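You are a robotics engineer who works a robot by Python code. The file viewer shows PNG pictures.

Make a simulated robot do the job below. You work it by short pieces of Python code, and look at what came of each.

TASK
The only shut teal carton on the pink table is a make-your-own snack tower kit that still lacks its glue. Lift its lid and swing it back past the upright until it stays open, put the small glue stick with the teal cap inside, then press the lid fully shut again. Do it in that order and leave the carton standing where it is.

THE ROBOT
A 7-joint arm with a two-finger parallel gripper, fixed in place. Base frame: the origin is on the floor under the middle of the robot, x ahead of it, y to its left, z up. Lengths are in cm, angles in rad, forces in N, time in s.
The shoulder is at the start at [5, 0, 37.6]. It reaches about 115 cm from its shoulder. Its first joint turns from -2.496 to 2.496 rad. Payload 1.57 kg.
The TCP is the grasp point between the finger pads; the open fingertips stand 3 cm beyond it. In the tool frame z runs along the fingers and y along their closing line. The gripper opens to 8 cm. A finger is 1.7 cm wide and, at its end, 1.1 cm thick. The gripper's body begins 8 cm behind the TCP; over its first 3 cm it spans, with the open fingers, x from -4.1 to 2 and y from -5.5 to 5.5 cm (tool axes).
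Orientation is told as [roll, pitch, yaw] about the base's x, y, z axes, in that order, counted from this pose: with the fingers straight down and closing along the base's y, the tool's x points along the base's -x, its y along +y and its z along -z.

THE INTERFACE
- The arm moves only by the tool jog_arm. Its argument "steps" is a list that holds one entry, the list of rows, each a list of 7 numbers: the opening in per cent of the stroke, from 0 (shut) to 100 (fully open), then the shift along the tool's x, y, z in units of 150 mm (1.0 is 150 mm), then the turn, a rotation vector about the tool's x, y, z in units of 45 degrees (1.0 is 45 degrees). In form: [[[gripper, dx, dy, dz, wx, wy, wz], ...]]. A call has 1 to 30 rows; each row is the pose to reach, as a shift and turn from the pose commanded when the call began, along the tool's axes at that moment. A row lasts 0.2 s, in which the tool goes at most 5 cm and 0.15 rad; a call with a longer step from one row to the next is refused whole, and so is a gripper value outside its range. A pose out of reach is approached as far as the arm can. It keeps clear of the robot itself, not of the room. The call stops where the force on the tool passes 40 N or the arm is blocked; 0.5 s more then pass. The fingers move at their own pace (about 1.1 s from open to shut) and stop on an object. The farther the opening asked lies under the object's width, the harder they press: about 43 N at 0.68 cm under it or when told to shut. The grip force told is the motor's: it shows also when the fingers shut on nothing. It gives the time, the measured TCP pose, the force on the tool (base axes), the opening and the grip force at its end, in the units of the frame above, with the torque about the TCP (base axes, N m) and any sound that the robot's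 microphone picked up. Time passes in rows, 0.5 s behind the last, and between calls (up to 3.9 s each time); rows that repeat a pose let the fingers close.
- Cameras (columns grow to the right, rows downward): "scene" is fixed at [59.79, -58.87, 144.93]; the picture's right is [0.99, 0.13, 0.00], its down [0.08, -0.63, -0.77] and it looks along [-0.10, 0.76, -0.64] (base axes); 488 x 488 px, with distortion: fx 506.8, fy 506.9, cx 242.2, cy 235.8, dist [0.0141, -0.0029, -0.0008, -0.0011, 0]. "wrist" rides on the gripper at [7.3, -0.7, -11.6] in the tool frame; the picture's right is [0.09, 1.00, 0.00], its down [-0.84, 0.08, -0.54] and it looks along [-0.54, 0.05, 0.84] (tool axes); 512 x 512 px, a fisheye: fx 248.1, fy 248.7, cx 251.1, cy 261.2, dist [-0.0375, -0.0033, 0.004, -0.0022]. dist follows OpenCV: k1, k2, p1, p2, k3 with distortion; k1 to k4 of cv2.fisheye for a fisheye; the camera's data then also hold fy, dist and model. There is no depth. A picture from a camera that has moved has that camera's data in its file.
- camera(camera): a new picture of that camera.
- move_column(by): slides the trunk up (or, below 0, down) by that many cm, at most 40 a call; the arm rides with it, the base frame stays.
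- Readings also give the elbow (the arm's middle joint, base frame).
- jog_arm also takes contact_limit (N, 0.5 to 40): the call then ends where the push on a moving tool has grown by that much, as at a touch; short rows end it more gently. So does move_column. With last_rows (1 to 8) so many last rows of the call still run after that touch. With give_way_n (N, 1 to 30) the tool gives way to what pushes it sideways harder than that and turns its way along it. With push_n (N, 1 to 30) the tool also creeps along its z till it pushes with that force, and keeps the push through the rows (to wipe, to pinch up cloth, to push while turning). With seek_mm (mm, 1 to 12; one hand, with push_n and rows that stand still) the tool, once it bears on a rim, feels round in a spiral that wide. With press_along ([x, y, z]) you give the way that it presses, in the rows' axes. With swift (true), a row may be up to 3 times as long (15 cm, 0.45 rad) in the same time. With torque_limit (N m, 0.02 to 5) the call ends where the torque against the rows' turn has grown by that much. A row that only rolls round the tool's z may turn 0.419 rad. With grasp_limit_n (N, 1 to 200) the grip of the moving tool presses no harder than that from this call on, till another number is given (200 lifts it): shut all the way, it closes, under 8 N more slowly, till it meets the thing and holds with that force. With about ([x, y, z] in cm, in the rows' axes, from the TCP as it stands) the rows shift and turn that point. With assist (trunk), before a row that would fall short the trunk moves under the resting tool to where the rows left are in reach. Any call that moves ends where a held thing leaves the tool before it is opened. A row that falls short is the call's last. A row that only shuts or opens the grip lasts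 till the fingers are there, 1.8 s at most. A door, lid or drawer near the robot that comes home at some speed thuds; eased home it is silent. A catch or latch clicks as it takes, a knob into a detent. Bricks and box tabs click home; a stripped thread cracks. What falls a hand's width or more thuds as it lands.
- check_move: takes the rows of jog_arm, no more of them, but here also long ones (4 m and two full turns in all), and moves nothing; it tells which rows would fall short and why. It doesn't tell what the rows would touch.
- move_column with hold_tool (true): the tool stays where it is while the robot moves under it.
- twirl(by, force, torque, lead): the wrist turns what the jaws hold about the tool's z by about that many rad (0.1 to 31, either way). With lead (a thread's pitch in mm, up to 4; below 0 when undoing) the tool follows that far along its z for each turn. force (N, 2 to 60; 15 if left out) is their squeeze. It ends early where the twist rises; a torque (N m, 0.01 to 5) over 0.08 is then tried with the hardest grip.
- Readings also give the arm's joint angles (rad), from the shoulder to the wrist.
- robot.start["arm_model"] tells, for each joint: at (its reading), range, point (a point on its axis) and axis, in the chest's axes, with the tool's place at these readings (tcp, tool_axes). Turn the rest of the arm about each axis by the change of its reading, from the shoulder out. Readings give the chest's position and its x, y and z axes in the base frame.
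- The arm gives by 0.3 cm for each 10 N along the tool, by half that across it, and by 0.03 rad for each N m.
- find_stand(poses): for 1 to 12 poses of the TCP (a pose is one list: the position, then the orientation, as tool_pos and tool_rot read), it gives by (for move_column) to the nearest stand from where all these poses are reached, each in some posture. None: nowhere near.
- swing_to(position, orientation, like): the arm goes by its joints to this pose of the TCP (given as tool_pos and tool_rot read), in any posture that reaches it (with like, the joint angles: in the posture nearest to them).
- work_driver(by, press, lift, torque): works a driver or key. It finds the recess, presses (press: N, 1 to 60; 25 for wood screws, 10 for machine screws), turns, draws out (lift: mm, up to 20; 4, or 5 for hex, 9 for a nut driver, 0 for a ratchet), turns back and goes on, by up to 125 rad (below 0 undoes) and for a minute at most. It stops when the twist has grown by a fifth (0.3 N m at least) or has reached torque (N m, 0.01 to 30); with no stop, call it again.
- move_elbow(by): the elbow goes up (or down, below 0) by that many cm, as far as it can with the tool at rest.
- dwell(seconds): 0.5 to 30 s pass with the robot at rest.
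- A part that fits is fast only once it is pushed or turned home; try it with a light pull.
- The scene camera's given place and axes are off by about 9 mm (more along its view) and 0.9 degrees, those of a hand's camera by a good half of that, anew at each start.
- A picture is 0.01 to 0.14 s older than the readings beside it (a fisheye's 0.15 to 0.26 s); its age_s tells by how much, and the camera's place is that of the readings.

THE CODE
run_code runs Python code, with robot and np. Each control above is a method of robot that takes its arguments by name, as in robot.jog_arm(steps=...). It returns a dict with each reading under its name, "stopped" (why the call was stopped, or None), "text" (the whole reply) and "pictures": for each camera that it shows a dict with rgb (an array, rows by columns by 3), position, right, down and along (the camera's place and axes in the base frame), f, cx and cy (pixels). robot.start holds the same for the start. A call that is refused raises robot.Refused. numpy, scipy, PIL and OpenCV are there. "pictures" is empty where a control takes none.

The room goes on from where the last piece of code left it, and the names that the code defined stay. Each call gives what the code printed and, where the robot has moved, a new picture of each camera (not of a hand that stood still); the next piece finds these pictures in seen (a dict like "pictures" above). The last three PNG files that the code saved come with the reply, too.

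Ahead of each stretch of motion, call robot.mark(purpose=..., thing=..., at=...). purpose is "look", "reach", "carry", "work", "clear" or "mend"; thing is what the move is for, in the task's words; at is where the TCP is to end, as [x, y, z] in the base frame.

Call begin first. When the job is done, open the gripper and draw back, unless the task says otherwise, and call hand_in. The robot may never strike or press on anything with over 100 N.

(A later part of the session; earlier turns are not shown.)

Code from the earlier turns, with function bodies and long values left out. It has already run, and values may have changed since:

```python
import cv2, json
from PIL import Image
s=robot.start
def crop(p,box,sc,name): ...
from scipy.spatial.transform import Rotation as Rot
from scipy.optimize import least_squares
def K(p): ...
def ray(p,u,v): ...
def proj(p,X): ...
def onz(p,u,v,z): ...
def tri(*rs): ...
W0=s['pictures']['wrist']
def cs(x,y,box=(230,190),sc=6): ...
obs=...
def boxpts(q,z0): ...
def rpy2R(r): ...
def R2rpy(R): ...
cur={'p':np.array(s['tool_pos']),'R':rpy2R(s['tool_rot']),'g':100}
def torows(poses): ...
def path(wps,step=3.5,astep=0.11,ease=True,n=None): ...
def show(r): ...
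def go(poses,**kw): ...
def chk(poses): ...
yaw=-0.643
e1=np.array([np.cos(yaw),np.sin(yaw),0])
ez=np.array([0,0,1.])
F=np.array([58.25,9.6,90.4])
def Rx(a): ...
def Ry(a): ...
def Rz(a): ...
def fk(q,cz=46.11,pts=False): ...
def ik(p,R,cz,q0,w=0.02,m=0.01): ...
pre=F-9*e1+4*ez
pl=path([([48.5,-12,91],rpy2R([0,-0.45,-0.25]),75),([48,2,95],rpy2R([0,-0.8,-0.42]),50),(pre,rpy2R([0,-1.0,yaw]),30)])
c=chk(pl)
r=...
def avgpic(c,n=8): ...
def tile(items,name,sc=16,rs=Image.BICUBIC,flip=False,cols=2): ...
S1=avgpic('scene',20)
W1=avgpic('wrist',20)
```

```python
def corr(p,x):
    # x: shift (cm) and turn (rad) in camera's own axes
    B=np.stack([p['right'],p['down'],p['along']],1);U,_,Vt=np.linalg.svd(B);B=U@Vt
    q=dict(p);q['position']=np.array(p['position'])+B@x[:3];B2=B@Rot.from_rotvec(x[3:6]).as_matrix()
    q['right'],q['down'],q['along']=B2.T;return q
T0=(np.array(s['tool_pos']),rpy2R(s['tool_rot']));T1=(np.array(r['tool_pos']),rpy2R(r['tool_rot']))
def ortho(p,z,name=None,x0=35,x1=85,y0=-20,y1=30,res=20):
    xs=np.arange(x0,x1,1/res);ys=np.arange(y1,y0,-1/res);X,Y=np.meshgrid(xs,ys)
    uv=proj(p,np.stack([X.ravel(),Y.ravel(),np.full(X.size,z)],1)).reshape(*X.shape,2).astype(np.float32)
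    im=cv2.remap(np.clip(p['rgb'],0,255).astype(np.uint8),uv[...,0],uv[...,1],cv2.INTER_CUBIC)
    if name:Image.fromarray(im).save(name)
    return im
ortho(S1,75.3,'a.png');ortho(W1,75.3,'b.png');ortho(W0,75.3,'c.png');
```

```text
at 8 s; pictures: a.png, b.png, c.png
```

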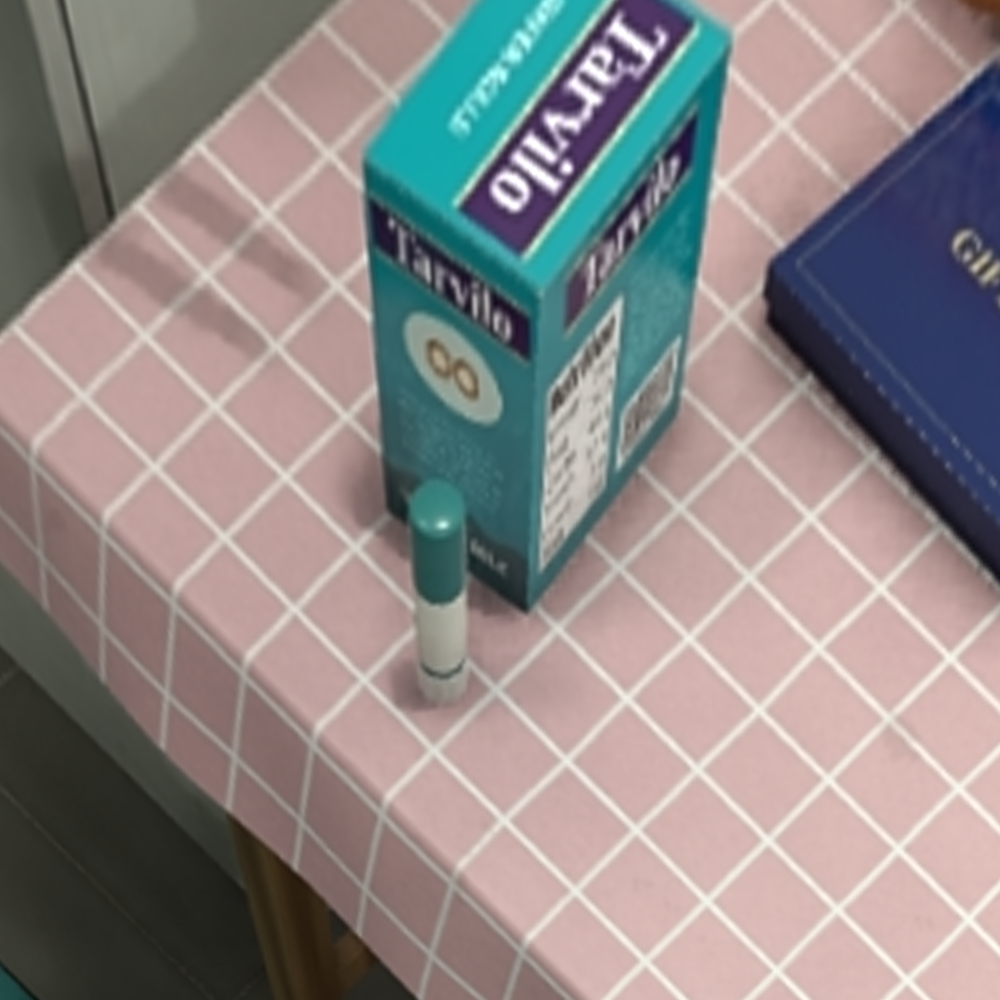

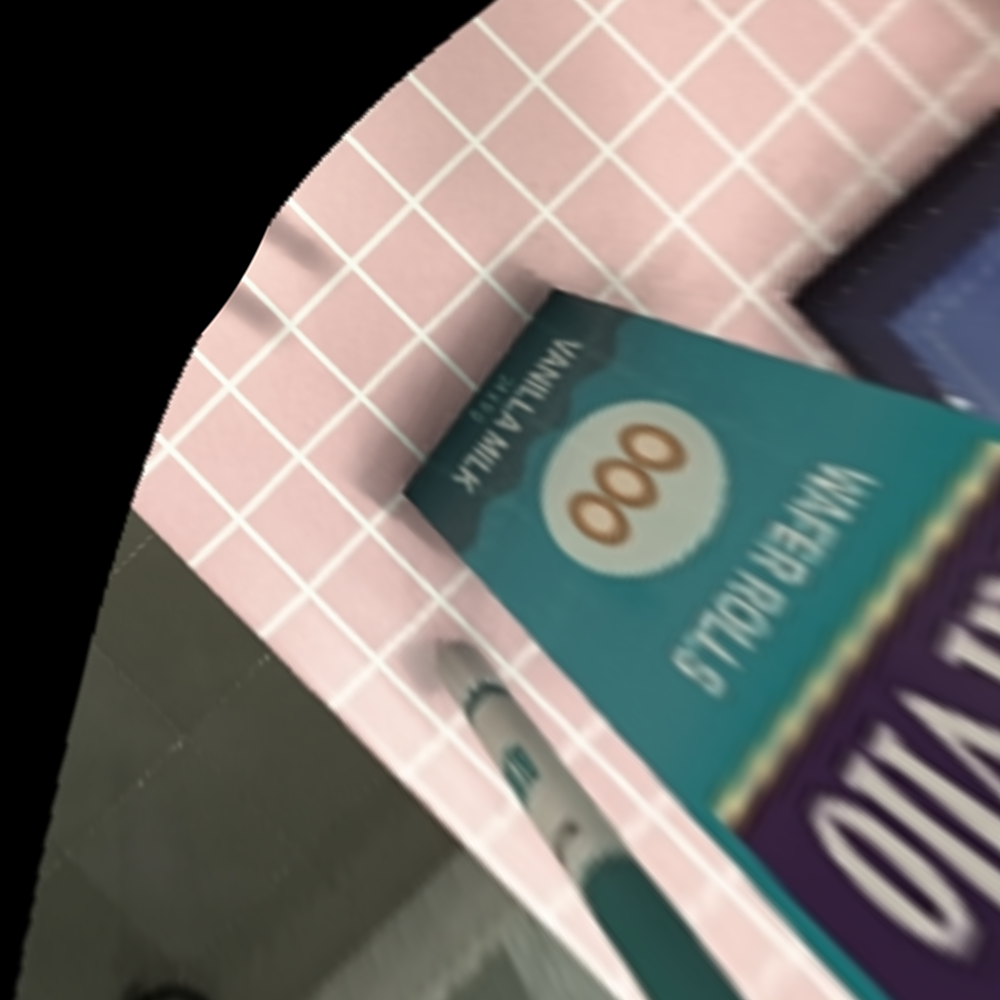

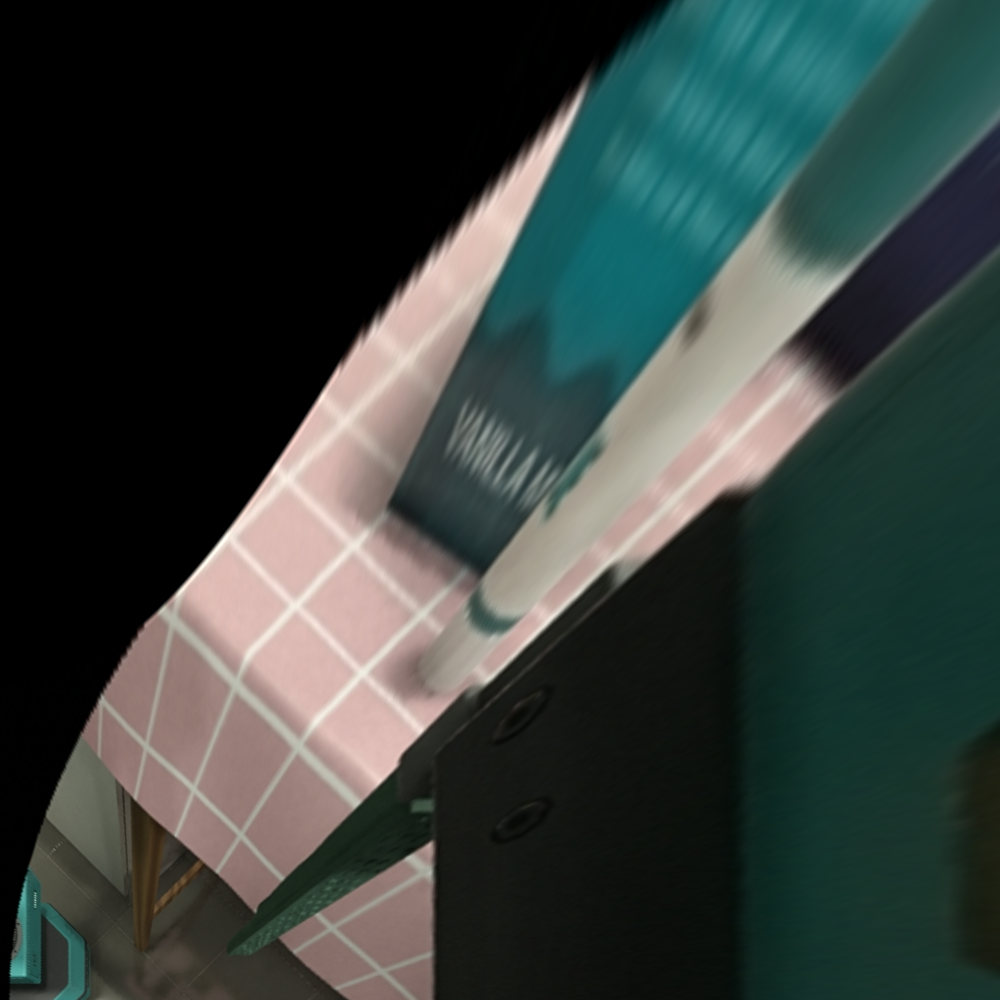

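```python
from scipy.ndimage import map_coordinates, gaussian_filter
def gridobs(p,lst,z=75.3,x0=35,y1=30,res=20):
    im=ortho(p,z).astype(float)[...,1];im=gaussian_filter(im,1.5);out=[]
    for (i,j),(a,b) in lst.items():
        c=np.array([a,b],float)
        for it in range(2):
          for ang in(np.radians(45.5),np.radians(-44.5)):
            d=np.array([np.cos(ang),np.sin(ang)]);n=np.array([-d[1],d[0]])
            ts=np.r_[-25:-7,8:26];os_=np.arange(-9,9.01,.25)
            pr=np.array([map_coordinates(im,[c[1]+o*n[1]+ts*d[1],c[0]+o*n[0]+ts*d[0]],order=1).mean() for o in os_])
            w=np.clip(pr-(pr.max()+pr.min())/2,0,None);c=c+n*(w@os_/w.sum())
        out.append(((i,j),proj(p,[x0+c[0]/res,y1-c[1]/res,z])[0]))
    return out
gS=gridobs(S1,{(0,0):(295,610),(-1,0):(226,540),(-2,0):(157,470),(-3,0):(85,398),(0,1):(355,547),(-1,1):(287,478),(-2,1):(217,406),(-3,1):(146,335),(-1,2):(347,416),(-2,2):(278,346),(-3,2):(208,275),(-3,3):(269,215),(-2,3):(338,285),(-3,4):(331,155),(1,0):(365,680),(2,0):(434,750),(3,0):(504,821),(2,1):(496,688),(2,2):(557,628),(3,2):(627,698),(3,3):(689,637),(3,4):(750,577),(3,5):(811,517),(5,2):(768,842),(5,4):(890,718),(6,2):(838,911),(5,0):(646,963),(2,5):(742,447),(-1,8):(722,55) if 0 else (722,55),(0,8):(783,126),(0,9):(844,64)})
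gS=[g for g in gS if g[0]!=(-1,8)]
gW1=gridobs(W1,{(0,0):(311,589),(-1,0):(241,519),(0,1):(371,526),(-1,1):(301,456),(-2,1):(231,386),(-1,2):(362,396),(-2,2):(292,326),(-2,3):(353,264),(-1,3):(423,335),(-2,4):(415,203),(-1,4):(485,274),(-2,5):(477,142),(-1,5):(547,213),(-2,6):(538,81),(-1,6):(608,151),(0,6):(678,221),(-1,7):(670,89),(0,7):(740,160),(0,8):(803,98),(1,0):(380,661)})
gW0=gridobs(W0,{(0,0):(295,606),(0,1):(355,544),(1,0):(362,673)})
def gridX(g,i,j):
    x,y,a,d1,d2,z=g
    return np.array([x+i*d1*np.cos(a)-j*d2*np.sin(a),y+i*d1*np.sin(a)+j*d2*np.cos(a),z])
obsS={'A_t':(246+228/16-.5,232+190/16-.5),'D_t':(291+(775-516)/16-.5,199+197/16-.5),'B_t':(285+262/16-.5,254+(770-516)/16-.5),'C_t':(329+(825-516)/16-.5,220+(728-516)/16-.5),'A_b':obs['A_b'],'B_b':obs['B_b'],'C_b':obs['C_b']}
obsW1={'A_b':(214.2,86.2),'D_b':(324.6,98.6),'A_t':(193.7,212.1),'D_t':(326.7,223.6),'C_t':(301.5,234)}
obsW0={'A_b':(392+528/6-.5,300+163/6-.5)}
views=[('s',S1,gS,obsS),('w',W1,gW1,obsW1),('w',W0,gW0,obsW0)]
# fingertips seen in scene: centres of the tip faces
tips=[(S1,T1[0]+T1[1]@[0,-(1.155+.55),3],(160+628/7-.5,100+743/7-.5)),(S1,T1[0]+T1[1]@[0,(1.155+.55),3],(160+720/7-.5,100+690/7-.5))]
def bundle(views,tips,x0=None):
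    nv=len(views)
    def f(x):
        cS,cW,g,b=x[:6],x[6:12],x[12:18],x[18:24];res=[cS/[.5,.5,.9,.01,.01,.01],cW/[.3,.3,.4,.006,.006,.006]]
        bp=boxpts(b,g[5])
        for n,(t,p,go_,bo) in enumerate(views):
            dv=x[24+6*n:30+6*n];res.append(dv/[.05,.05,.05,.002,.002,.002])
            pc=corr(corr(p,cS if t=='s' else cW),dv)
            if go_:res.append((proj(pc,[gridX(g,*ij) for ij,_ in go_])-[u for _,u in go_]).ravel()/.3)
            if bo:res.append((proj(pc,[bp[k] for k in bo])-list(bo.values())).ravel()/.6)
        for p,X,u in tips:res.append((proj(corr(p,cS),X)[0]-u)/.8)
        return np.concatenate(res)
    x=np.r_[np.zeros(12),49.8,-.5,-.79,4.95,4.35,75.3,61.7,7,-.643,8.7,12.5,15.1,np.zeros(6*nv)]
    rr=least_squares(f,x,x_scale='jac');sd=np.sqrt(np.diag(np.linalg.inv(rr.jac.T@rr.jac)))
    for n,a in(('cS',0),('cW',6),('grid',12),('box',18)):print(n,rr.x[a:a+6],sd[a:a+6])
    print('rms',np.sqrt(np.mean(rr.fun**2)),np.abs(rr.fun).max());return rr
rr=bundle(views,tips);cS,cW,gr,bx=rr.x[:6],rr.x[6:12],rr.x[12:18],rr.x[18:24]
bp=boxpts(bx,gr[5]);print(bp)
for t,p,_,bo in views:
    pc=corr(p,cS if t=='s' else cW);print({k:(proj(pc,bp[k])[0]-v).round(1) for k,v in bo.items()})
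print(proj(corr(W1,cW),[T1[0]+T1[1]@v for v in([.85,-1.155,3],[.85,-2.25,3],[.85,1.155,3],[.85,2.25,3])]))
```

```text
cS [-0.451 -0.282  0.165  0.     0.006 -0.007] [0.281 0.199 0.393 0.002 0.003 0.003]
cW [-0.345 -0.089 -0.334  0.004  0.001  0.001] [0.192 0.146 0.123 0.003 0.004 0.002]
grid [49.894  0.406 -0.786  4.999  4.371 75.011] [0.108 0.205 0.004 0.017 0.015 0.135]
box [61.949  7.812 -0.644  8.856 12.698 15.402] [0.121 0.193 0.006 0.077 0.068 0.06 ]
rms 0.563967311472934 2.598096684203881
{'A_b': array([54.597,  5.39 , 75.011]), 'A_t': array([54.597,  5.39 , 90.413]), 'B_b': array([61.681,  0.076, 75.011]), 'B_t': array([61.681,  0.076, 90.413]), 'C_b': array([69.301, 10.234, 75.011]), 'C_t': array([69.301, 10.234, 90.413]), 'D_b': array([62.216, 15.548, 75.011]), 'D_t': array([62.216, 15.548, 90.413])}
{'A_t': array([ 0.1, -0.5]), 'D_t': array([ 0.9, -0.4]), 'B_t': array([ 0.5, -0.7]), 'C_t': array([ 0.5, -0.4]), 'A_b': array([ 0.4, -0.2]), 'B_b': array([0.3, 0.6]), 'C_b': array([0.1, 0.1])}
{'A_b': array([ 0.5, -1.1]), 'D_b': array([-0.6, -0.5]), 'A_t': array([ 0.4, -0.4]), 'D_t': array([-0.3,  0.1]), 'C_t': array([ 1.7, -0.7])}
{'A_b': array([-0.3, -0.1])}
[[239.231 222.013]
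 [222.566 220.756]
 [274.274 225.075]
 [290.483 226.684]]
at 8 s; pictures: none, as the robot has not moved
```

```python
yaw=bx[2];e1=np.array([np.cos(yaw),np.sin(yaw),0]);e2=np.array([-np.sin(yaw),np.cos(yaw),0])
A=bp['A_t'];F=(bp['A_t']+bp['D_t'])/2
p=A+9.2*e1-2.8*e2+3.9*ez
robot.mark(purpose='look',thing='front edge of the carton lid',at=[float(x) for x in p])
pl=path([(p,rpy2R([0,-1.22,yaw]),30)],step=3)
c=chk(pl)
if 'would fall short' not in c['text']:
    r=go(pl)
    W2=avgpic('wrist',12);S2=avgpic('scene',8);T2=(np.array(r['tool_pos']),rpy2R(r['tool_rot']))
    u=proj(corr(W2,cW),A)[0].astype(int);print(u)
    tile([(W2,(u[0],u[1]),110)],'a.png',sc=5,flip=True,cols=1)
    tile([(W2,(u[0],u[1]),35)],'b.png',sc=15,flip=True,cols=1)
```

```text
every row is in reach
t: 10.2
tool_pos: [60.32, -2.41, 94.31]
tool_rot: [0.001, -1.22, -0.648]
force: [-0.4, 0.1, 0.3]
wrist_torque: [-0.02, 0.01, -0.01]
finger_gap: 2.31
grip_force: 0.1
joint angles: [-0.209, -0.007, -0.155, 0.419, -0.857, 0.283, 1.356]
elbow: [17.4, 10.43, 105.98]
joints allow a turn about the tool's z of: [2.443, -4.538]
trunk travel left (down, up): [-20.6, 0.4]
chest position: [0.05, 0.08, 57.09]
chest axes: [[1.0, 0.0, -0.0006], [0.0, 1.0, -0.0015], [0.0006, 0.0015, 1.0]]
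[422 183]
at 10 s; pictures: scene, wrist, a.png, b.png
```

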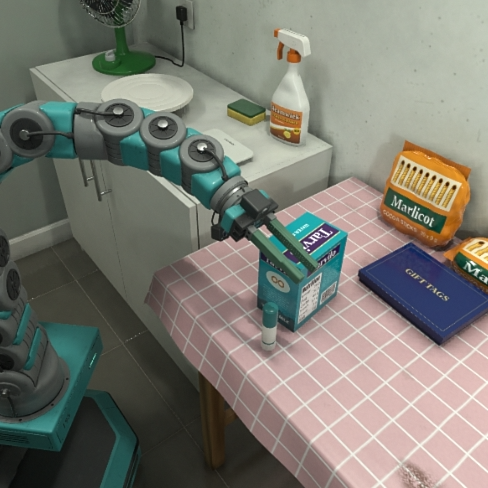

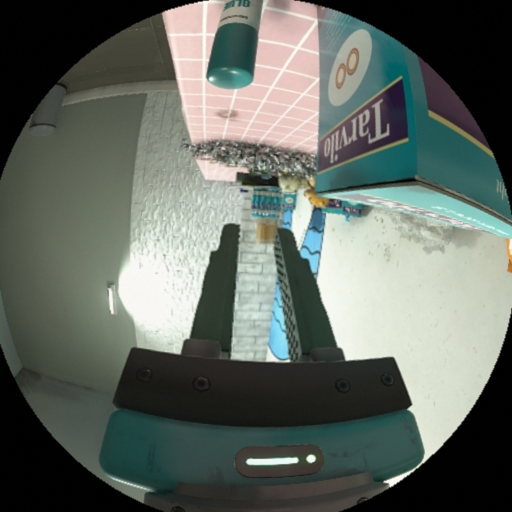

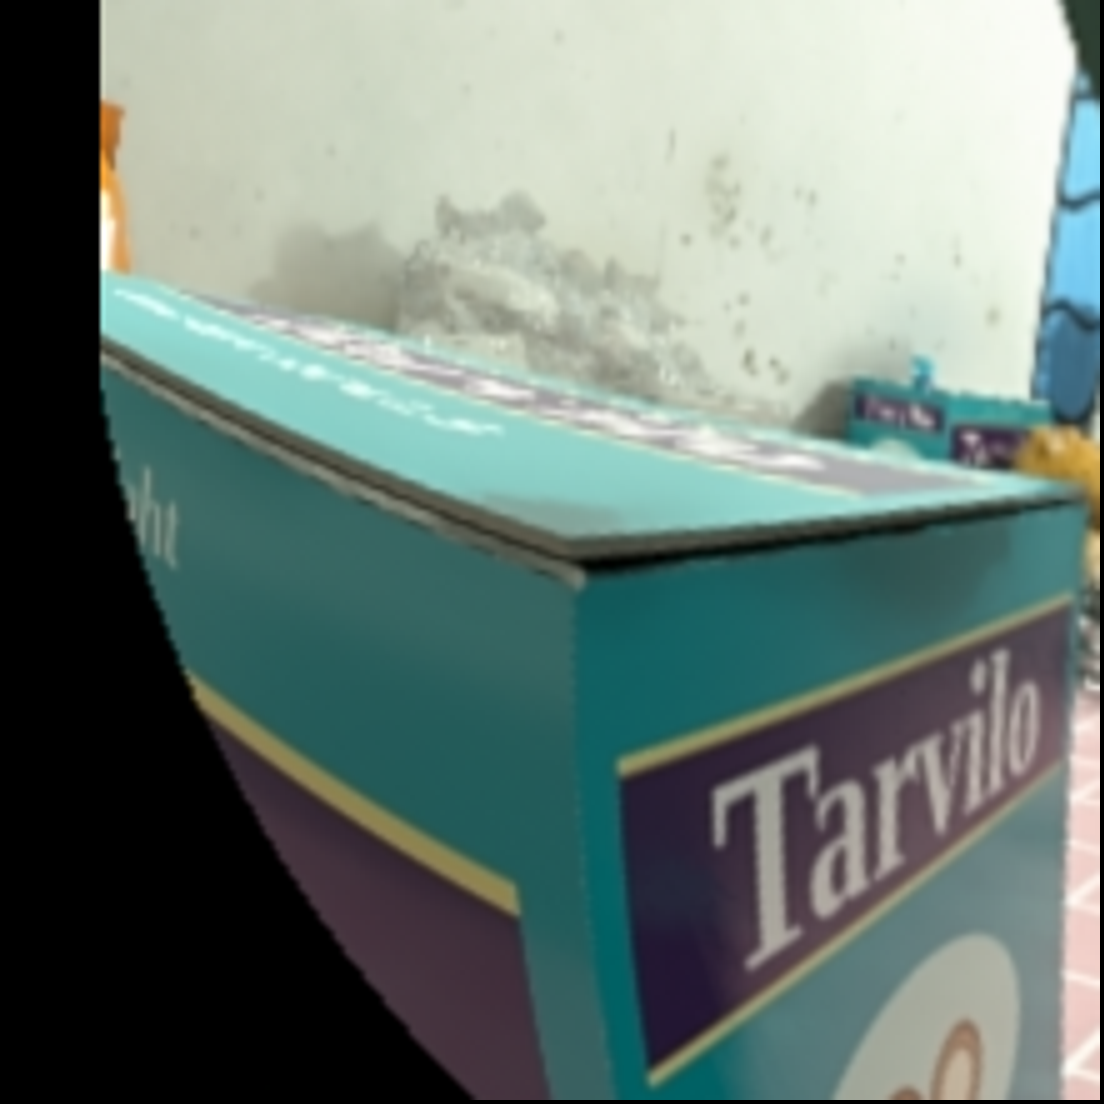

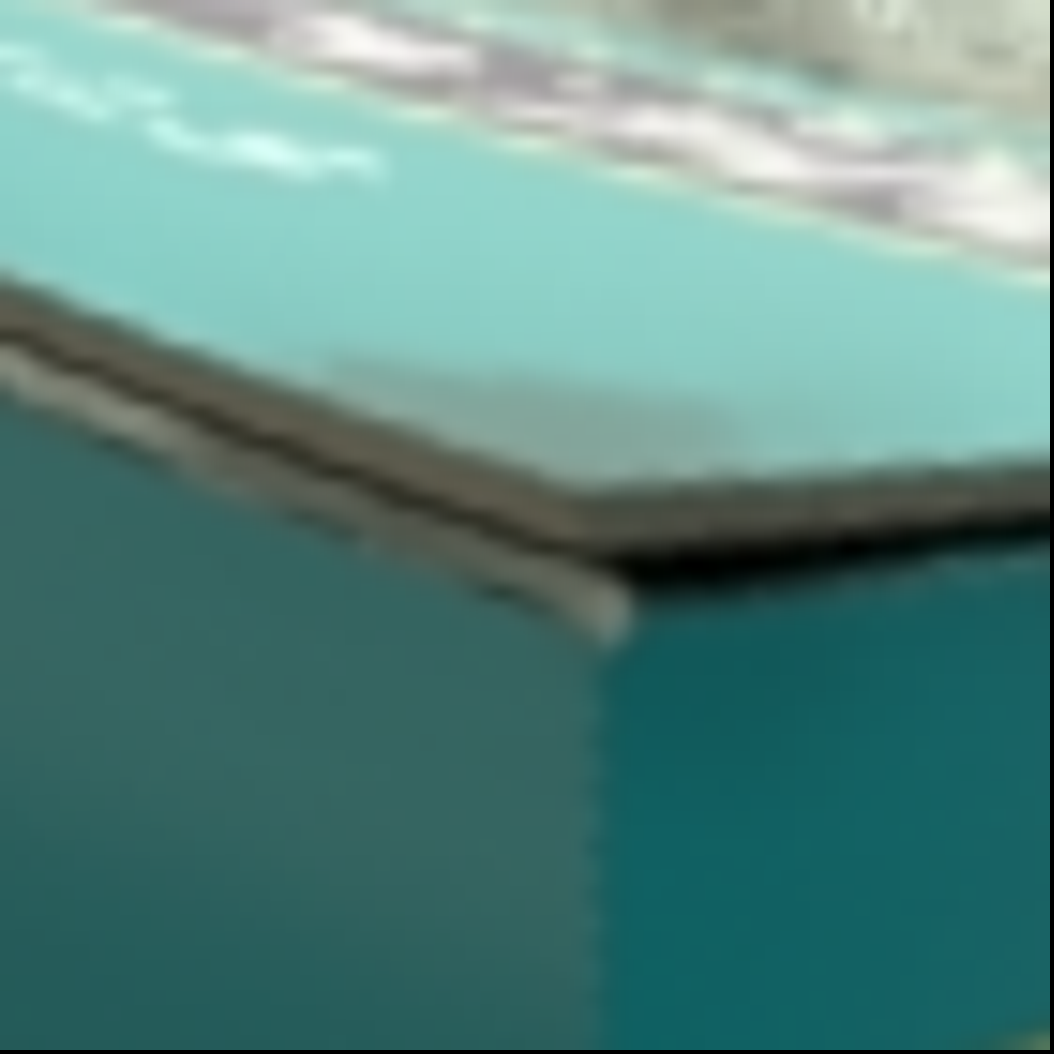

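```python
def unflip(x,y,u,h,sc): return (u[0]+h-(x+.5)/sc-.5,u[1]+h-(y+.5)/sc-.5)
u=(422,183)
lidA=unflip(578,494,u,35,15);lidAb=unflip(578,552,u,35,15);wallA=unflip(605,648,u,35,15);wallA2=unflip(632,603,u,35,15)
Bt=unflip(1088,490,u,110,5)
W2c=corr(W2,cW)
for n,v in(('lidA',lidA),('lidAb',lidAb),('wallA',wallA),('wallA2',wallA2)):
    o,d=ray(W2c,*v);t=((A-o)[:2]@d[:2])/(d[:2]@d[:2]);X=o+t*d;print(n,v,(X-A)@e1,(X-A)@e2,X[2])
print(Bt,proj(W2c,bp['B_t']))
ortho(W2c,75.0,'a.png');ortho(corr(S1,cS),75.0,'b.png')
crop(S2,(235,205,335,300),10,'c.png')
```

```text
lidA (417.93333333333334, 184.53333333333333) 0.06681238179913568 -0.07963611499605597 90.45483930434132
lidAb (417.93333333333334, 180.66666666666666) 0.06905725760185094 -0.08241658111000034 90.36725609701915
wallA (416.1333333333333, 174.26666666666665) 0.09900670830599986 -0.12020785551173546 90.22770945024976
wallA2 (414.3333333333333, 177.26666666666665) 0.12439636870615835 -0.1533033229369772 90.30362783580273
(313.8, 194.4) [[314.599 194.523]]
at 10 s; pictures: a.png, b.png, c.png
```

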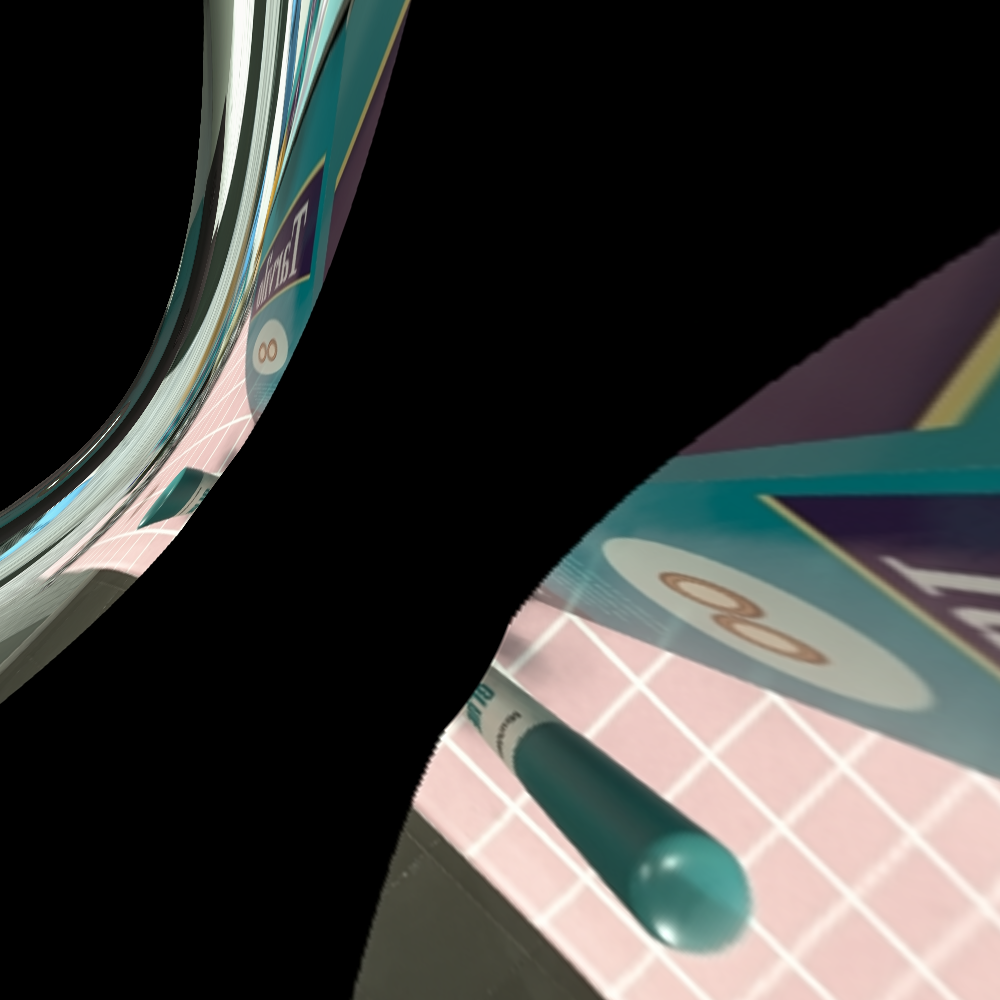

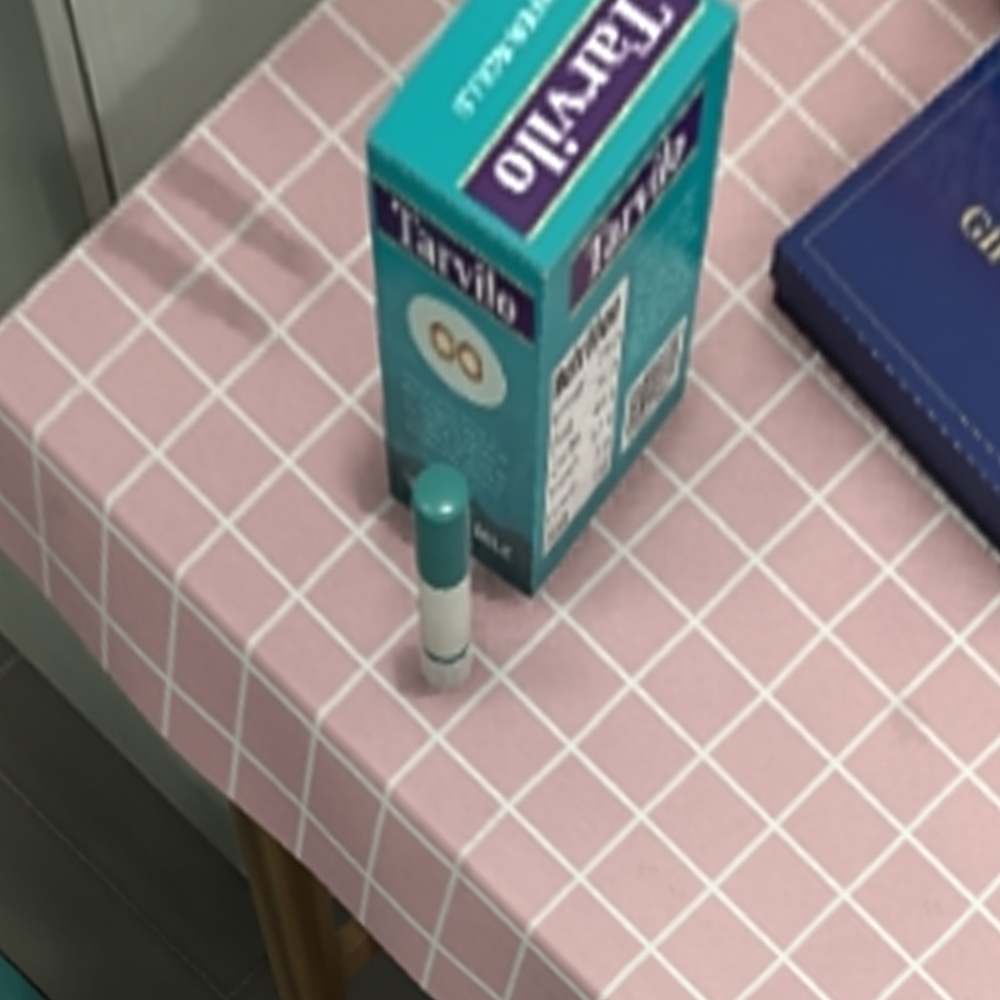

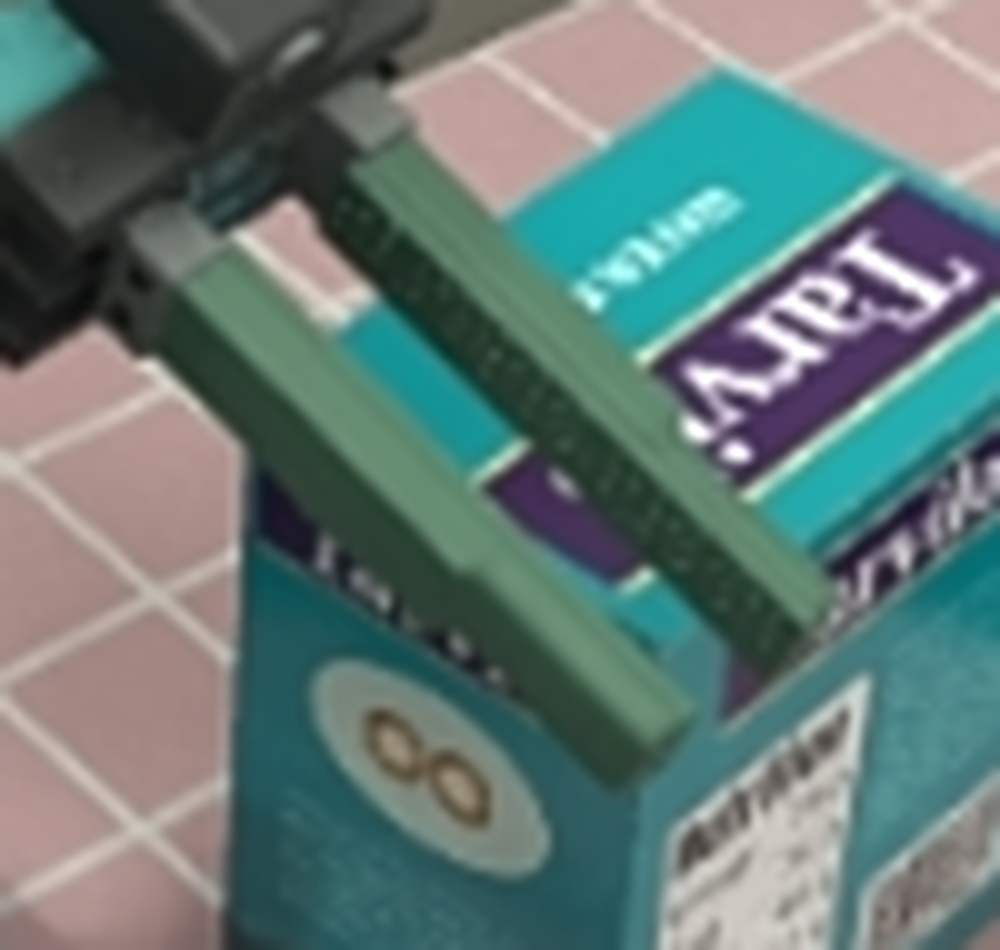

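```python
gW2=gridobs(W2c,{(3,2):(637,683),(3,0):(513,806),(4,2):(708,753),(5,2):(779,823),(6,2):(850,894),(5,3):(841,762),(6,3):(912,833),(4,0):(584,877)})
obsW2={'A_t':(416.5,184.0),'B_t':Bt}
views=[('s',S1,gS,obsS),('w',W1,gW1,obsW1),('w',W0,gW0,obsW0),('w',W2,gW2,obsW2)]
tips2=tips+[(S2,T2[0]+T2[1]@[0,-(1.155+.55),3],(235+660/10-.5,205+748/10-.5)),(S2,T2[0]+T2[1]@[0,(1.155+.55),3],(235+803/10-.5,205+638/10-.5))]
rr=bundle(views,tips2);cS,cW,gr,bx=rr.x[:6],rr.x[6:12],rr.x[12:18],rr.x[18:24]
bp=boxpts(bx,gr[5]);print(bp, rr.fun[-8:])
yaw=bx[2];e1=np.array([np.cos(yaw),np.sin(yaw),0]);e2=np.array([-np.sin(yaw),np.cos(yaw),0])
A=bp['A_t'];F=(bp['A_t']+bp['D_t'])/2;H=(bp['B_t']+bp['C_t'])/2
NOSE=np.array([-.85,0,3.])
def npose(x,z,pit,g=0,y=0):
    R=rpy2R([0,pit,yaw]);return (F+x*e1+y*e2+z*ez-R@NOSE,R,g)
def loc(X): return np.array([(X-F)@e1,(X-F)@e2,(X-F)[2]])
print('nose now',loc(cur['p']+cur['R']@NOSE))
pl=path([npose(1,3.3,-1.1,10,-7.5),npose(-2.2,2.0,-1.03,0,-3),npose(-1.0,-0.7,-1.0)],step=2.5)
for p,R,g in pl:print(loc(p+R@NOSE),loc(p+R@[.85,0,3]),round(g))
c=chk(pl)
```

```text
cS [-0.324 -0.234 -0.346  0.     0.005 -0.007] [0.222 0.176 0.278 0.002 0.003 0.003]
cW [-0.493  0.025 -0.342  0.005  0.002  0.   ] [0.158 0.116 0.098 0.002 0.003 0.002]
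grid [49.926  0.215 -0.785  5.018  4.383 75.094] [0.091 0.165 0.002 0.013 0.012 0.108]
box [62.015  7.655 -0.642  8.87  12.753 15.433] [0.103 0.156 0.004 0.07  0.055 0.053]
rms 0.556134069243065 2.7221192372510927
{'A_b': array([54.646,  5.2  , 75.094]), 'A_t': array([54.646,  5.2  , 90.527]), 'B_b': array([61.752, -0.108, 75.094]), 'B_t': array([61.752, -0.108, 90.527]), 'C_b': array([69.385, 10.109, 75.094]), 'C_t': array([69.385, 10.109, 90.527]), 'D_b': array([62.279, 15.417, 75.094]), 'D_t': array([62.279, 15.417, 90.527])} [ 0.02   0.334  0.025 -0.268 -0.36   0.46  -0.098 -0.011]
nose now [12.15  -9.078  3.554]
[10.456 -9.424  3.546] [ 9.849 -9.423  1.958] 28
[ 8.401 -9.681  3.525] [ 7.766 -9.68   1.948] 25
[ 6.18  -9.709  3.486] [ 5.512 -9.709  1.922] 21
[ 4.017 -9.374  3.43 ] [ 3.313 -9.374  1.882] 17
[ 2.151 -8.564  3.361] [ 1.41  -8.564  1.831] 13
[ 0.777 -7.204  3.276] [-0.002 -7.204  1.765] 9
[-0.659 -5.245  2.897] [-1.48  -5.245  1.408] 5
[-1.898 -3.469  2.27 ] [-2.758 -3.469  0.804] 1
[-2.302 -2.311  1.495] [-3.189 -2.311  0.045] 0
[-1.781 -1.013  0.377] [-2.685 -1.013 -1.062] 0
[-1.   0.  -0.7] [-1.919 -0.    -2.131] 0
every row is in reach
at 10 s; pictures: scene, wrist
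```

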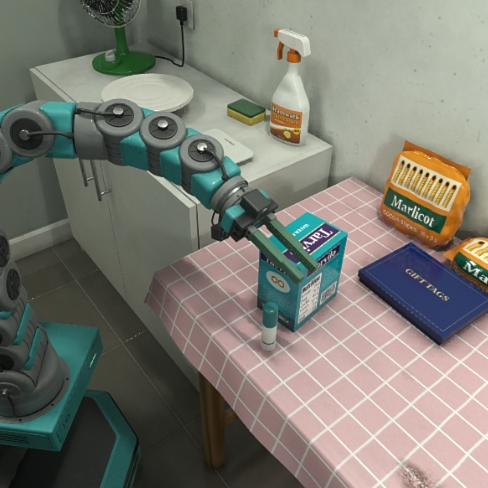

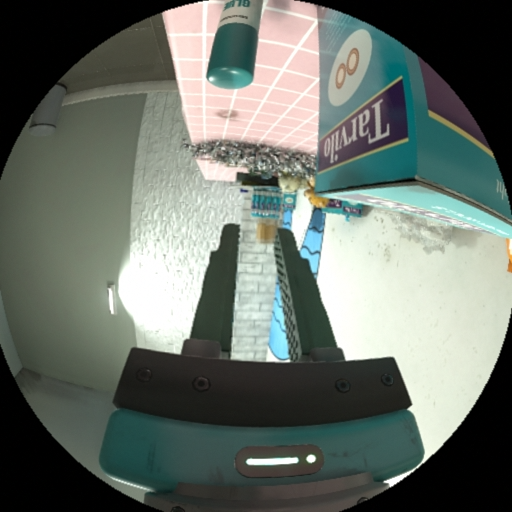

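```python
pl=path([npose(1,3.3,-1.1,30,-6.5),npose(-2.0,2.0,-1.03,30,-2.8),npose(-1.0,-0.8,-1.0,30)],step=2.5)
robot.mark(purpose='reach',thing='front edge of the carton lid',at=[float(x) for x in pl[-1][0]])
r=go(pl)
def snap(n=8):
    return avgpic('wrist',n),avgpic('scene',n),(np.array(r['tool_pos']),rpy2R(r['tool_rot']))
W3,S3,T3=snap()
print(loc(T3[0]+T3[1]@NOSE))
def over(p,c,box,sc,name,pts=(),lines=(),flip=False):
    from PIL import ImageDraw
    pc=corr(p,c)
    im=Image.fromarray(np.clip(p['rgb'],0,255).astype(np.uint8)).crop(box);im=im.resize((im.width*sc,im.height*sc),Image.BICUBIC);d=ImageDraw.Draw(im)
    f=lambda X:(proj(pc,X)-box[:2]+.5)*sc
    for X in pts:
        x,y=f(X)[0];d.ellipse((x-2.5,y-2.5,x+2.5,y+2.5),fill=(255,0,0))
    for a,b in lines:
        d.line([tuple(v) for v in f(np.linspace(a,b,12))],fill=(255,255,0))
    (im.rotate(180) if flip else im).save(name)
def fpts(T,gap): return [T[0]+T[1]@[x,sg*(gap/2+y),3] for x in(-.85,.85) for sg in(-1,1) for y in(0,1.1)]
over(W3,cW,(160,170,350,270),7,'a.png',fpts(T3,2.31)+list(bp.values())+[F],flip=True)
over(S3,cS,(235,180,355,290),9,'b.png',fpts(T3,2.31)+list(bp.values()))
```

```text
t: 12.7
tool_pos: [55.32, 12.66, 90.77]
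tool_rot: [-0.004, -1.003, -0.643]
force: [1.0, -0.8, -0.2]
wrist_torque: [0.01, -0.02, 0.02]
finger_gap: 2.31
grip_force: 0.1
joint angles: [-0.531, 0.031, -0.154, 0.356, -0.656, 0.435, 1.337]
elbow: [16.15, 15.85, 106.2]
joints allow a turn about the tool's z of: [2.094, -4.538]
trunk travel left (down, up): [-20.6, 0.4]
chest position: [0.04, 0.11, 57.04]
chest axes: [[1.0, 0.0, -0.0006], [0.0, 1.0, -0.002], [0.0006, 0.002, 1.0]]
[-0.938 -0.013 -0.653]
at 13 s; pictures: scene, wrist, a.png, b.png
```

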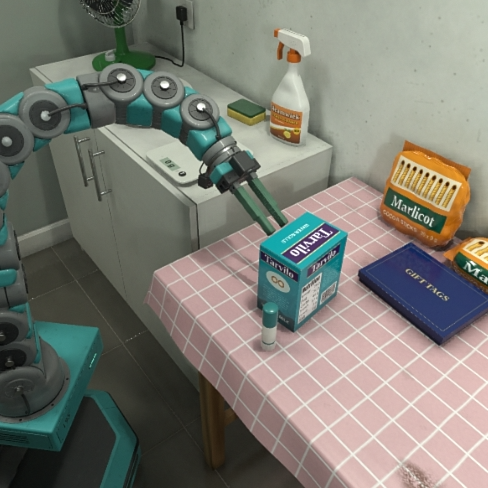

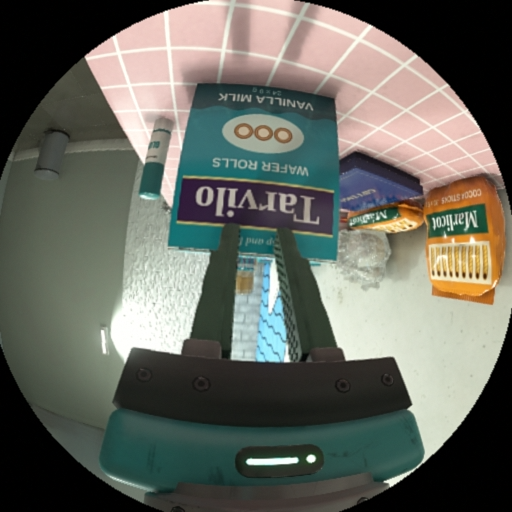

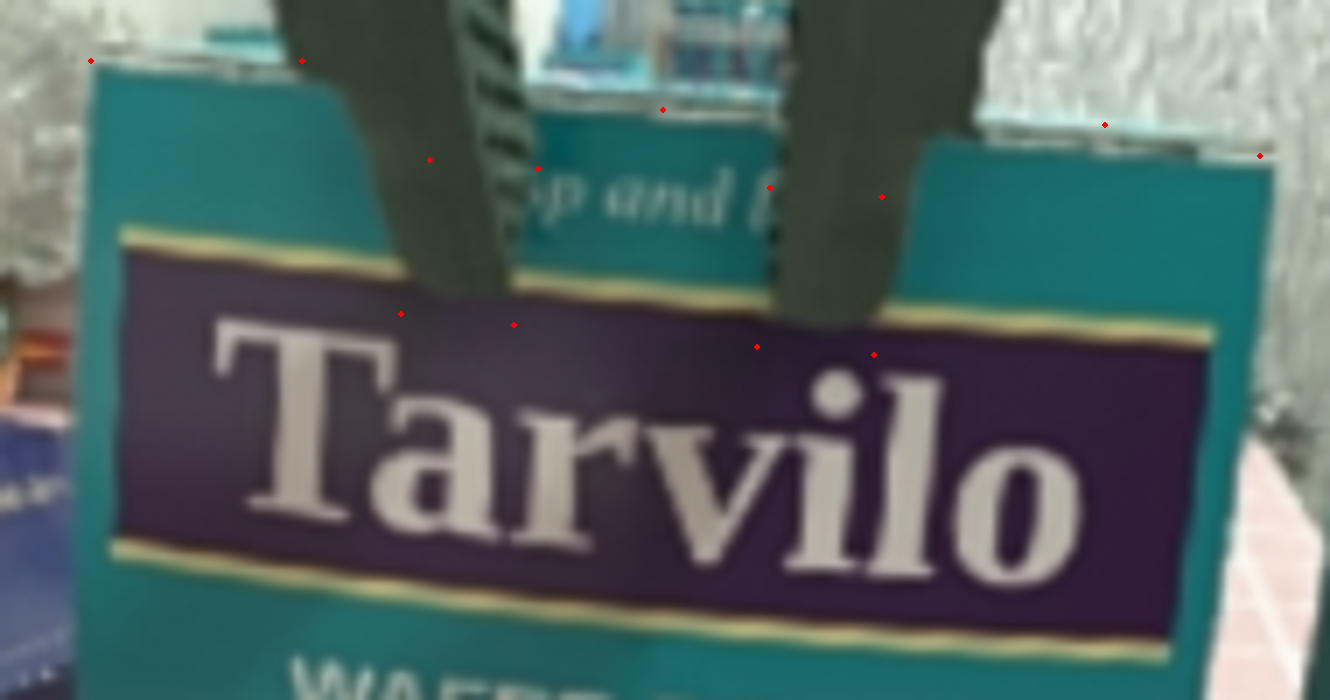

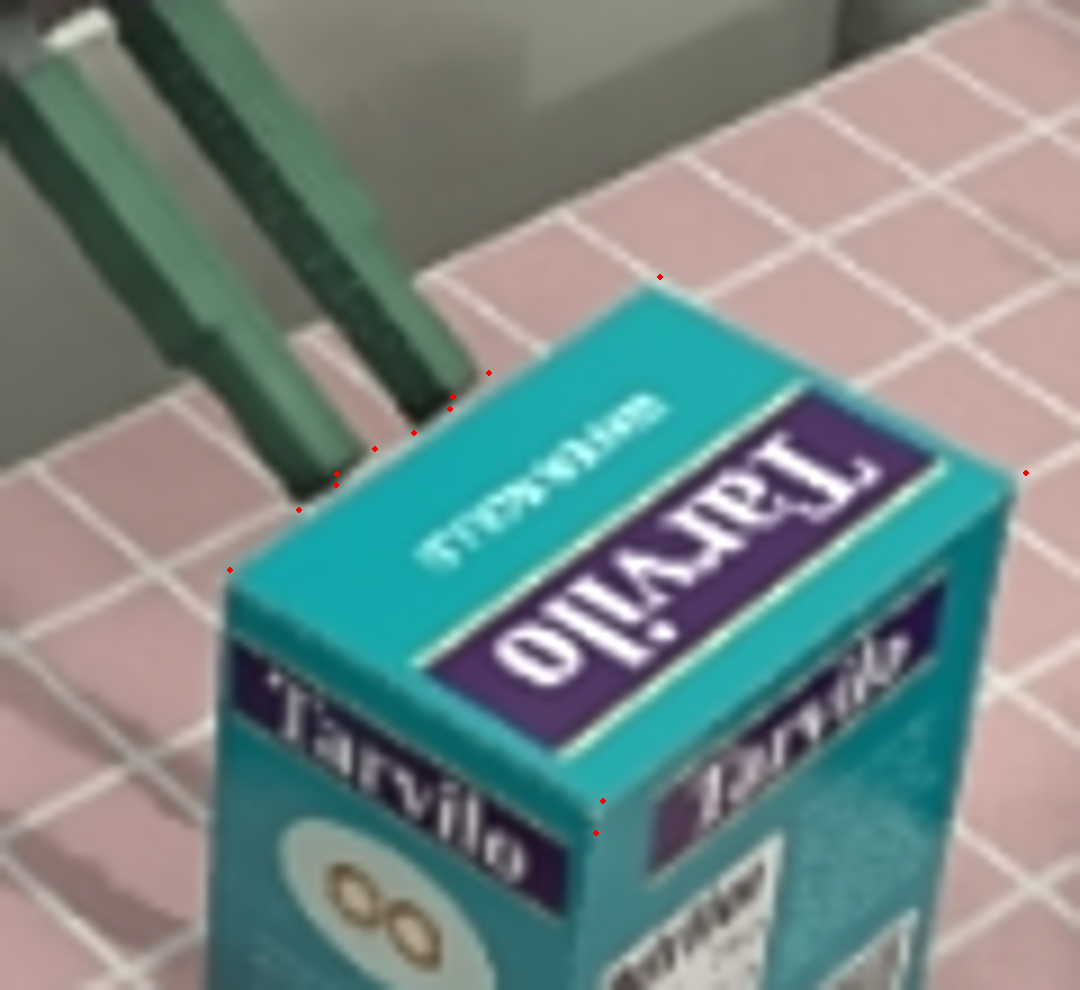

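```python
pts=[(-.7,-.76),(-.4,-.7),(-.15,-.63),(0.02,-.54),(.12,-.42),(.2,-.28),(.26,-.14),(.31,0),(.36,.14),(.42,.28),(.5,.45),(.6,.66),(.73,.95),(.9,1.3),(1.08,1.7),(1.2,2.0)]
pl=[npose(x,z,-1.0,30) for x,z in pts]
robot.mark(purpose='work',thing='lid of the teal carton (lift it)',at=[float(x) for x in pl[-1][0]])
r=go(pl)
W4,S4,T4=snap()
print(loc(T4[0]+T4[1]@NOSE))
over(W4,cW,(140,150,370,290),6,'a.png',list(bp.values())+[F],flip=True)
over(S4,cS,(235,180,375,340),7,'b.png',list(bp.values()))
```

```text
t: 16.2
tool_pos: [56.95, 11.38, 93.5]
tool_rot: [-0.003, -1.003, -0.643]
force: [1.1, -1.3, -0.6]
wrist_torque: [-0.01, -0.02, -0.02]
finger_gap: 2.31
grip_force: 0.0
joint angles: [-0.497, 0.04, -0.127, 0.326, -0.684, 0.449, 1.255]
elbow: [17.38, 14.92, 106.97]
joints allow a turn about the tool's z of: [2.094, -4.363]
trunk travel left (down, up): [-20.6, 0.4]
chest position: [0.05, 0.1, 57.04]
chest axes: [[1.0, 0.0, -0.0007], [0.0, 1.0, -0.002], [0.0007, 0.002, 1.0]]
[ 1.133 -0.06   2.077]
at 16 s; pictures: scene, wrist, a.png, b.png
```

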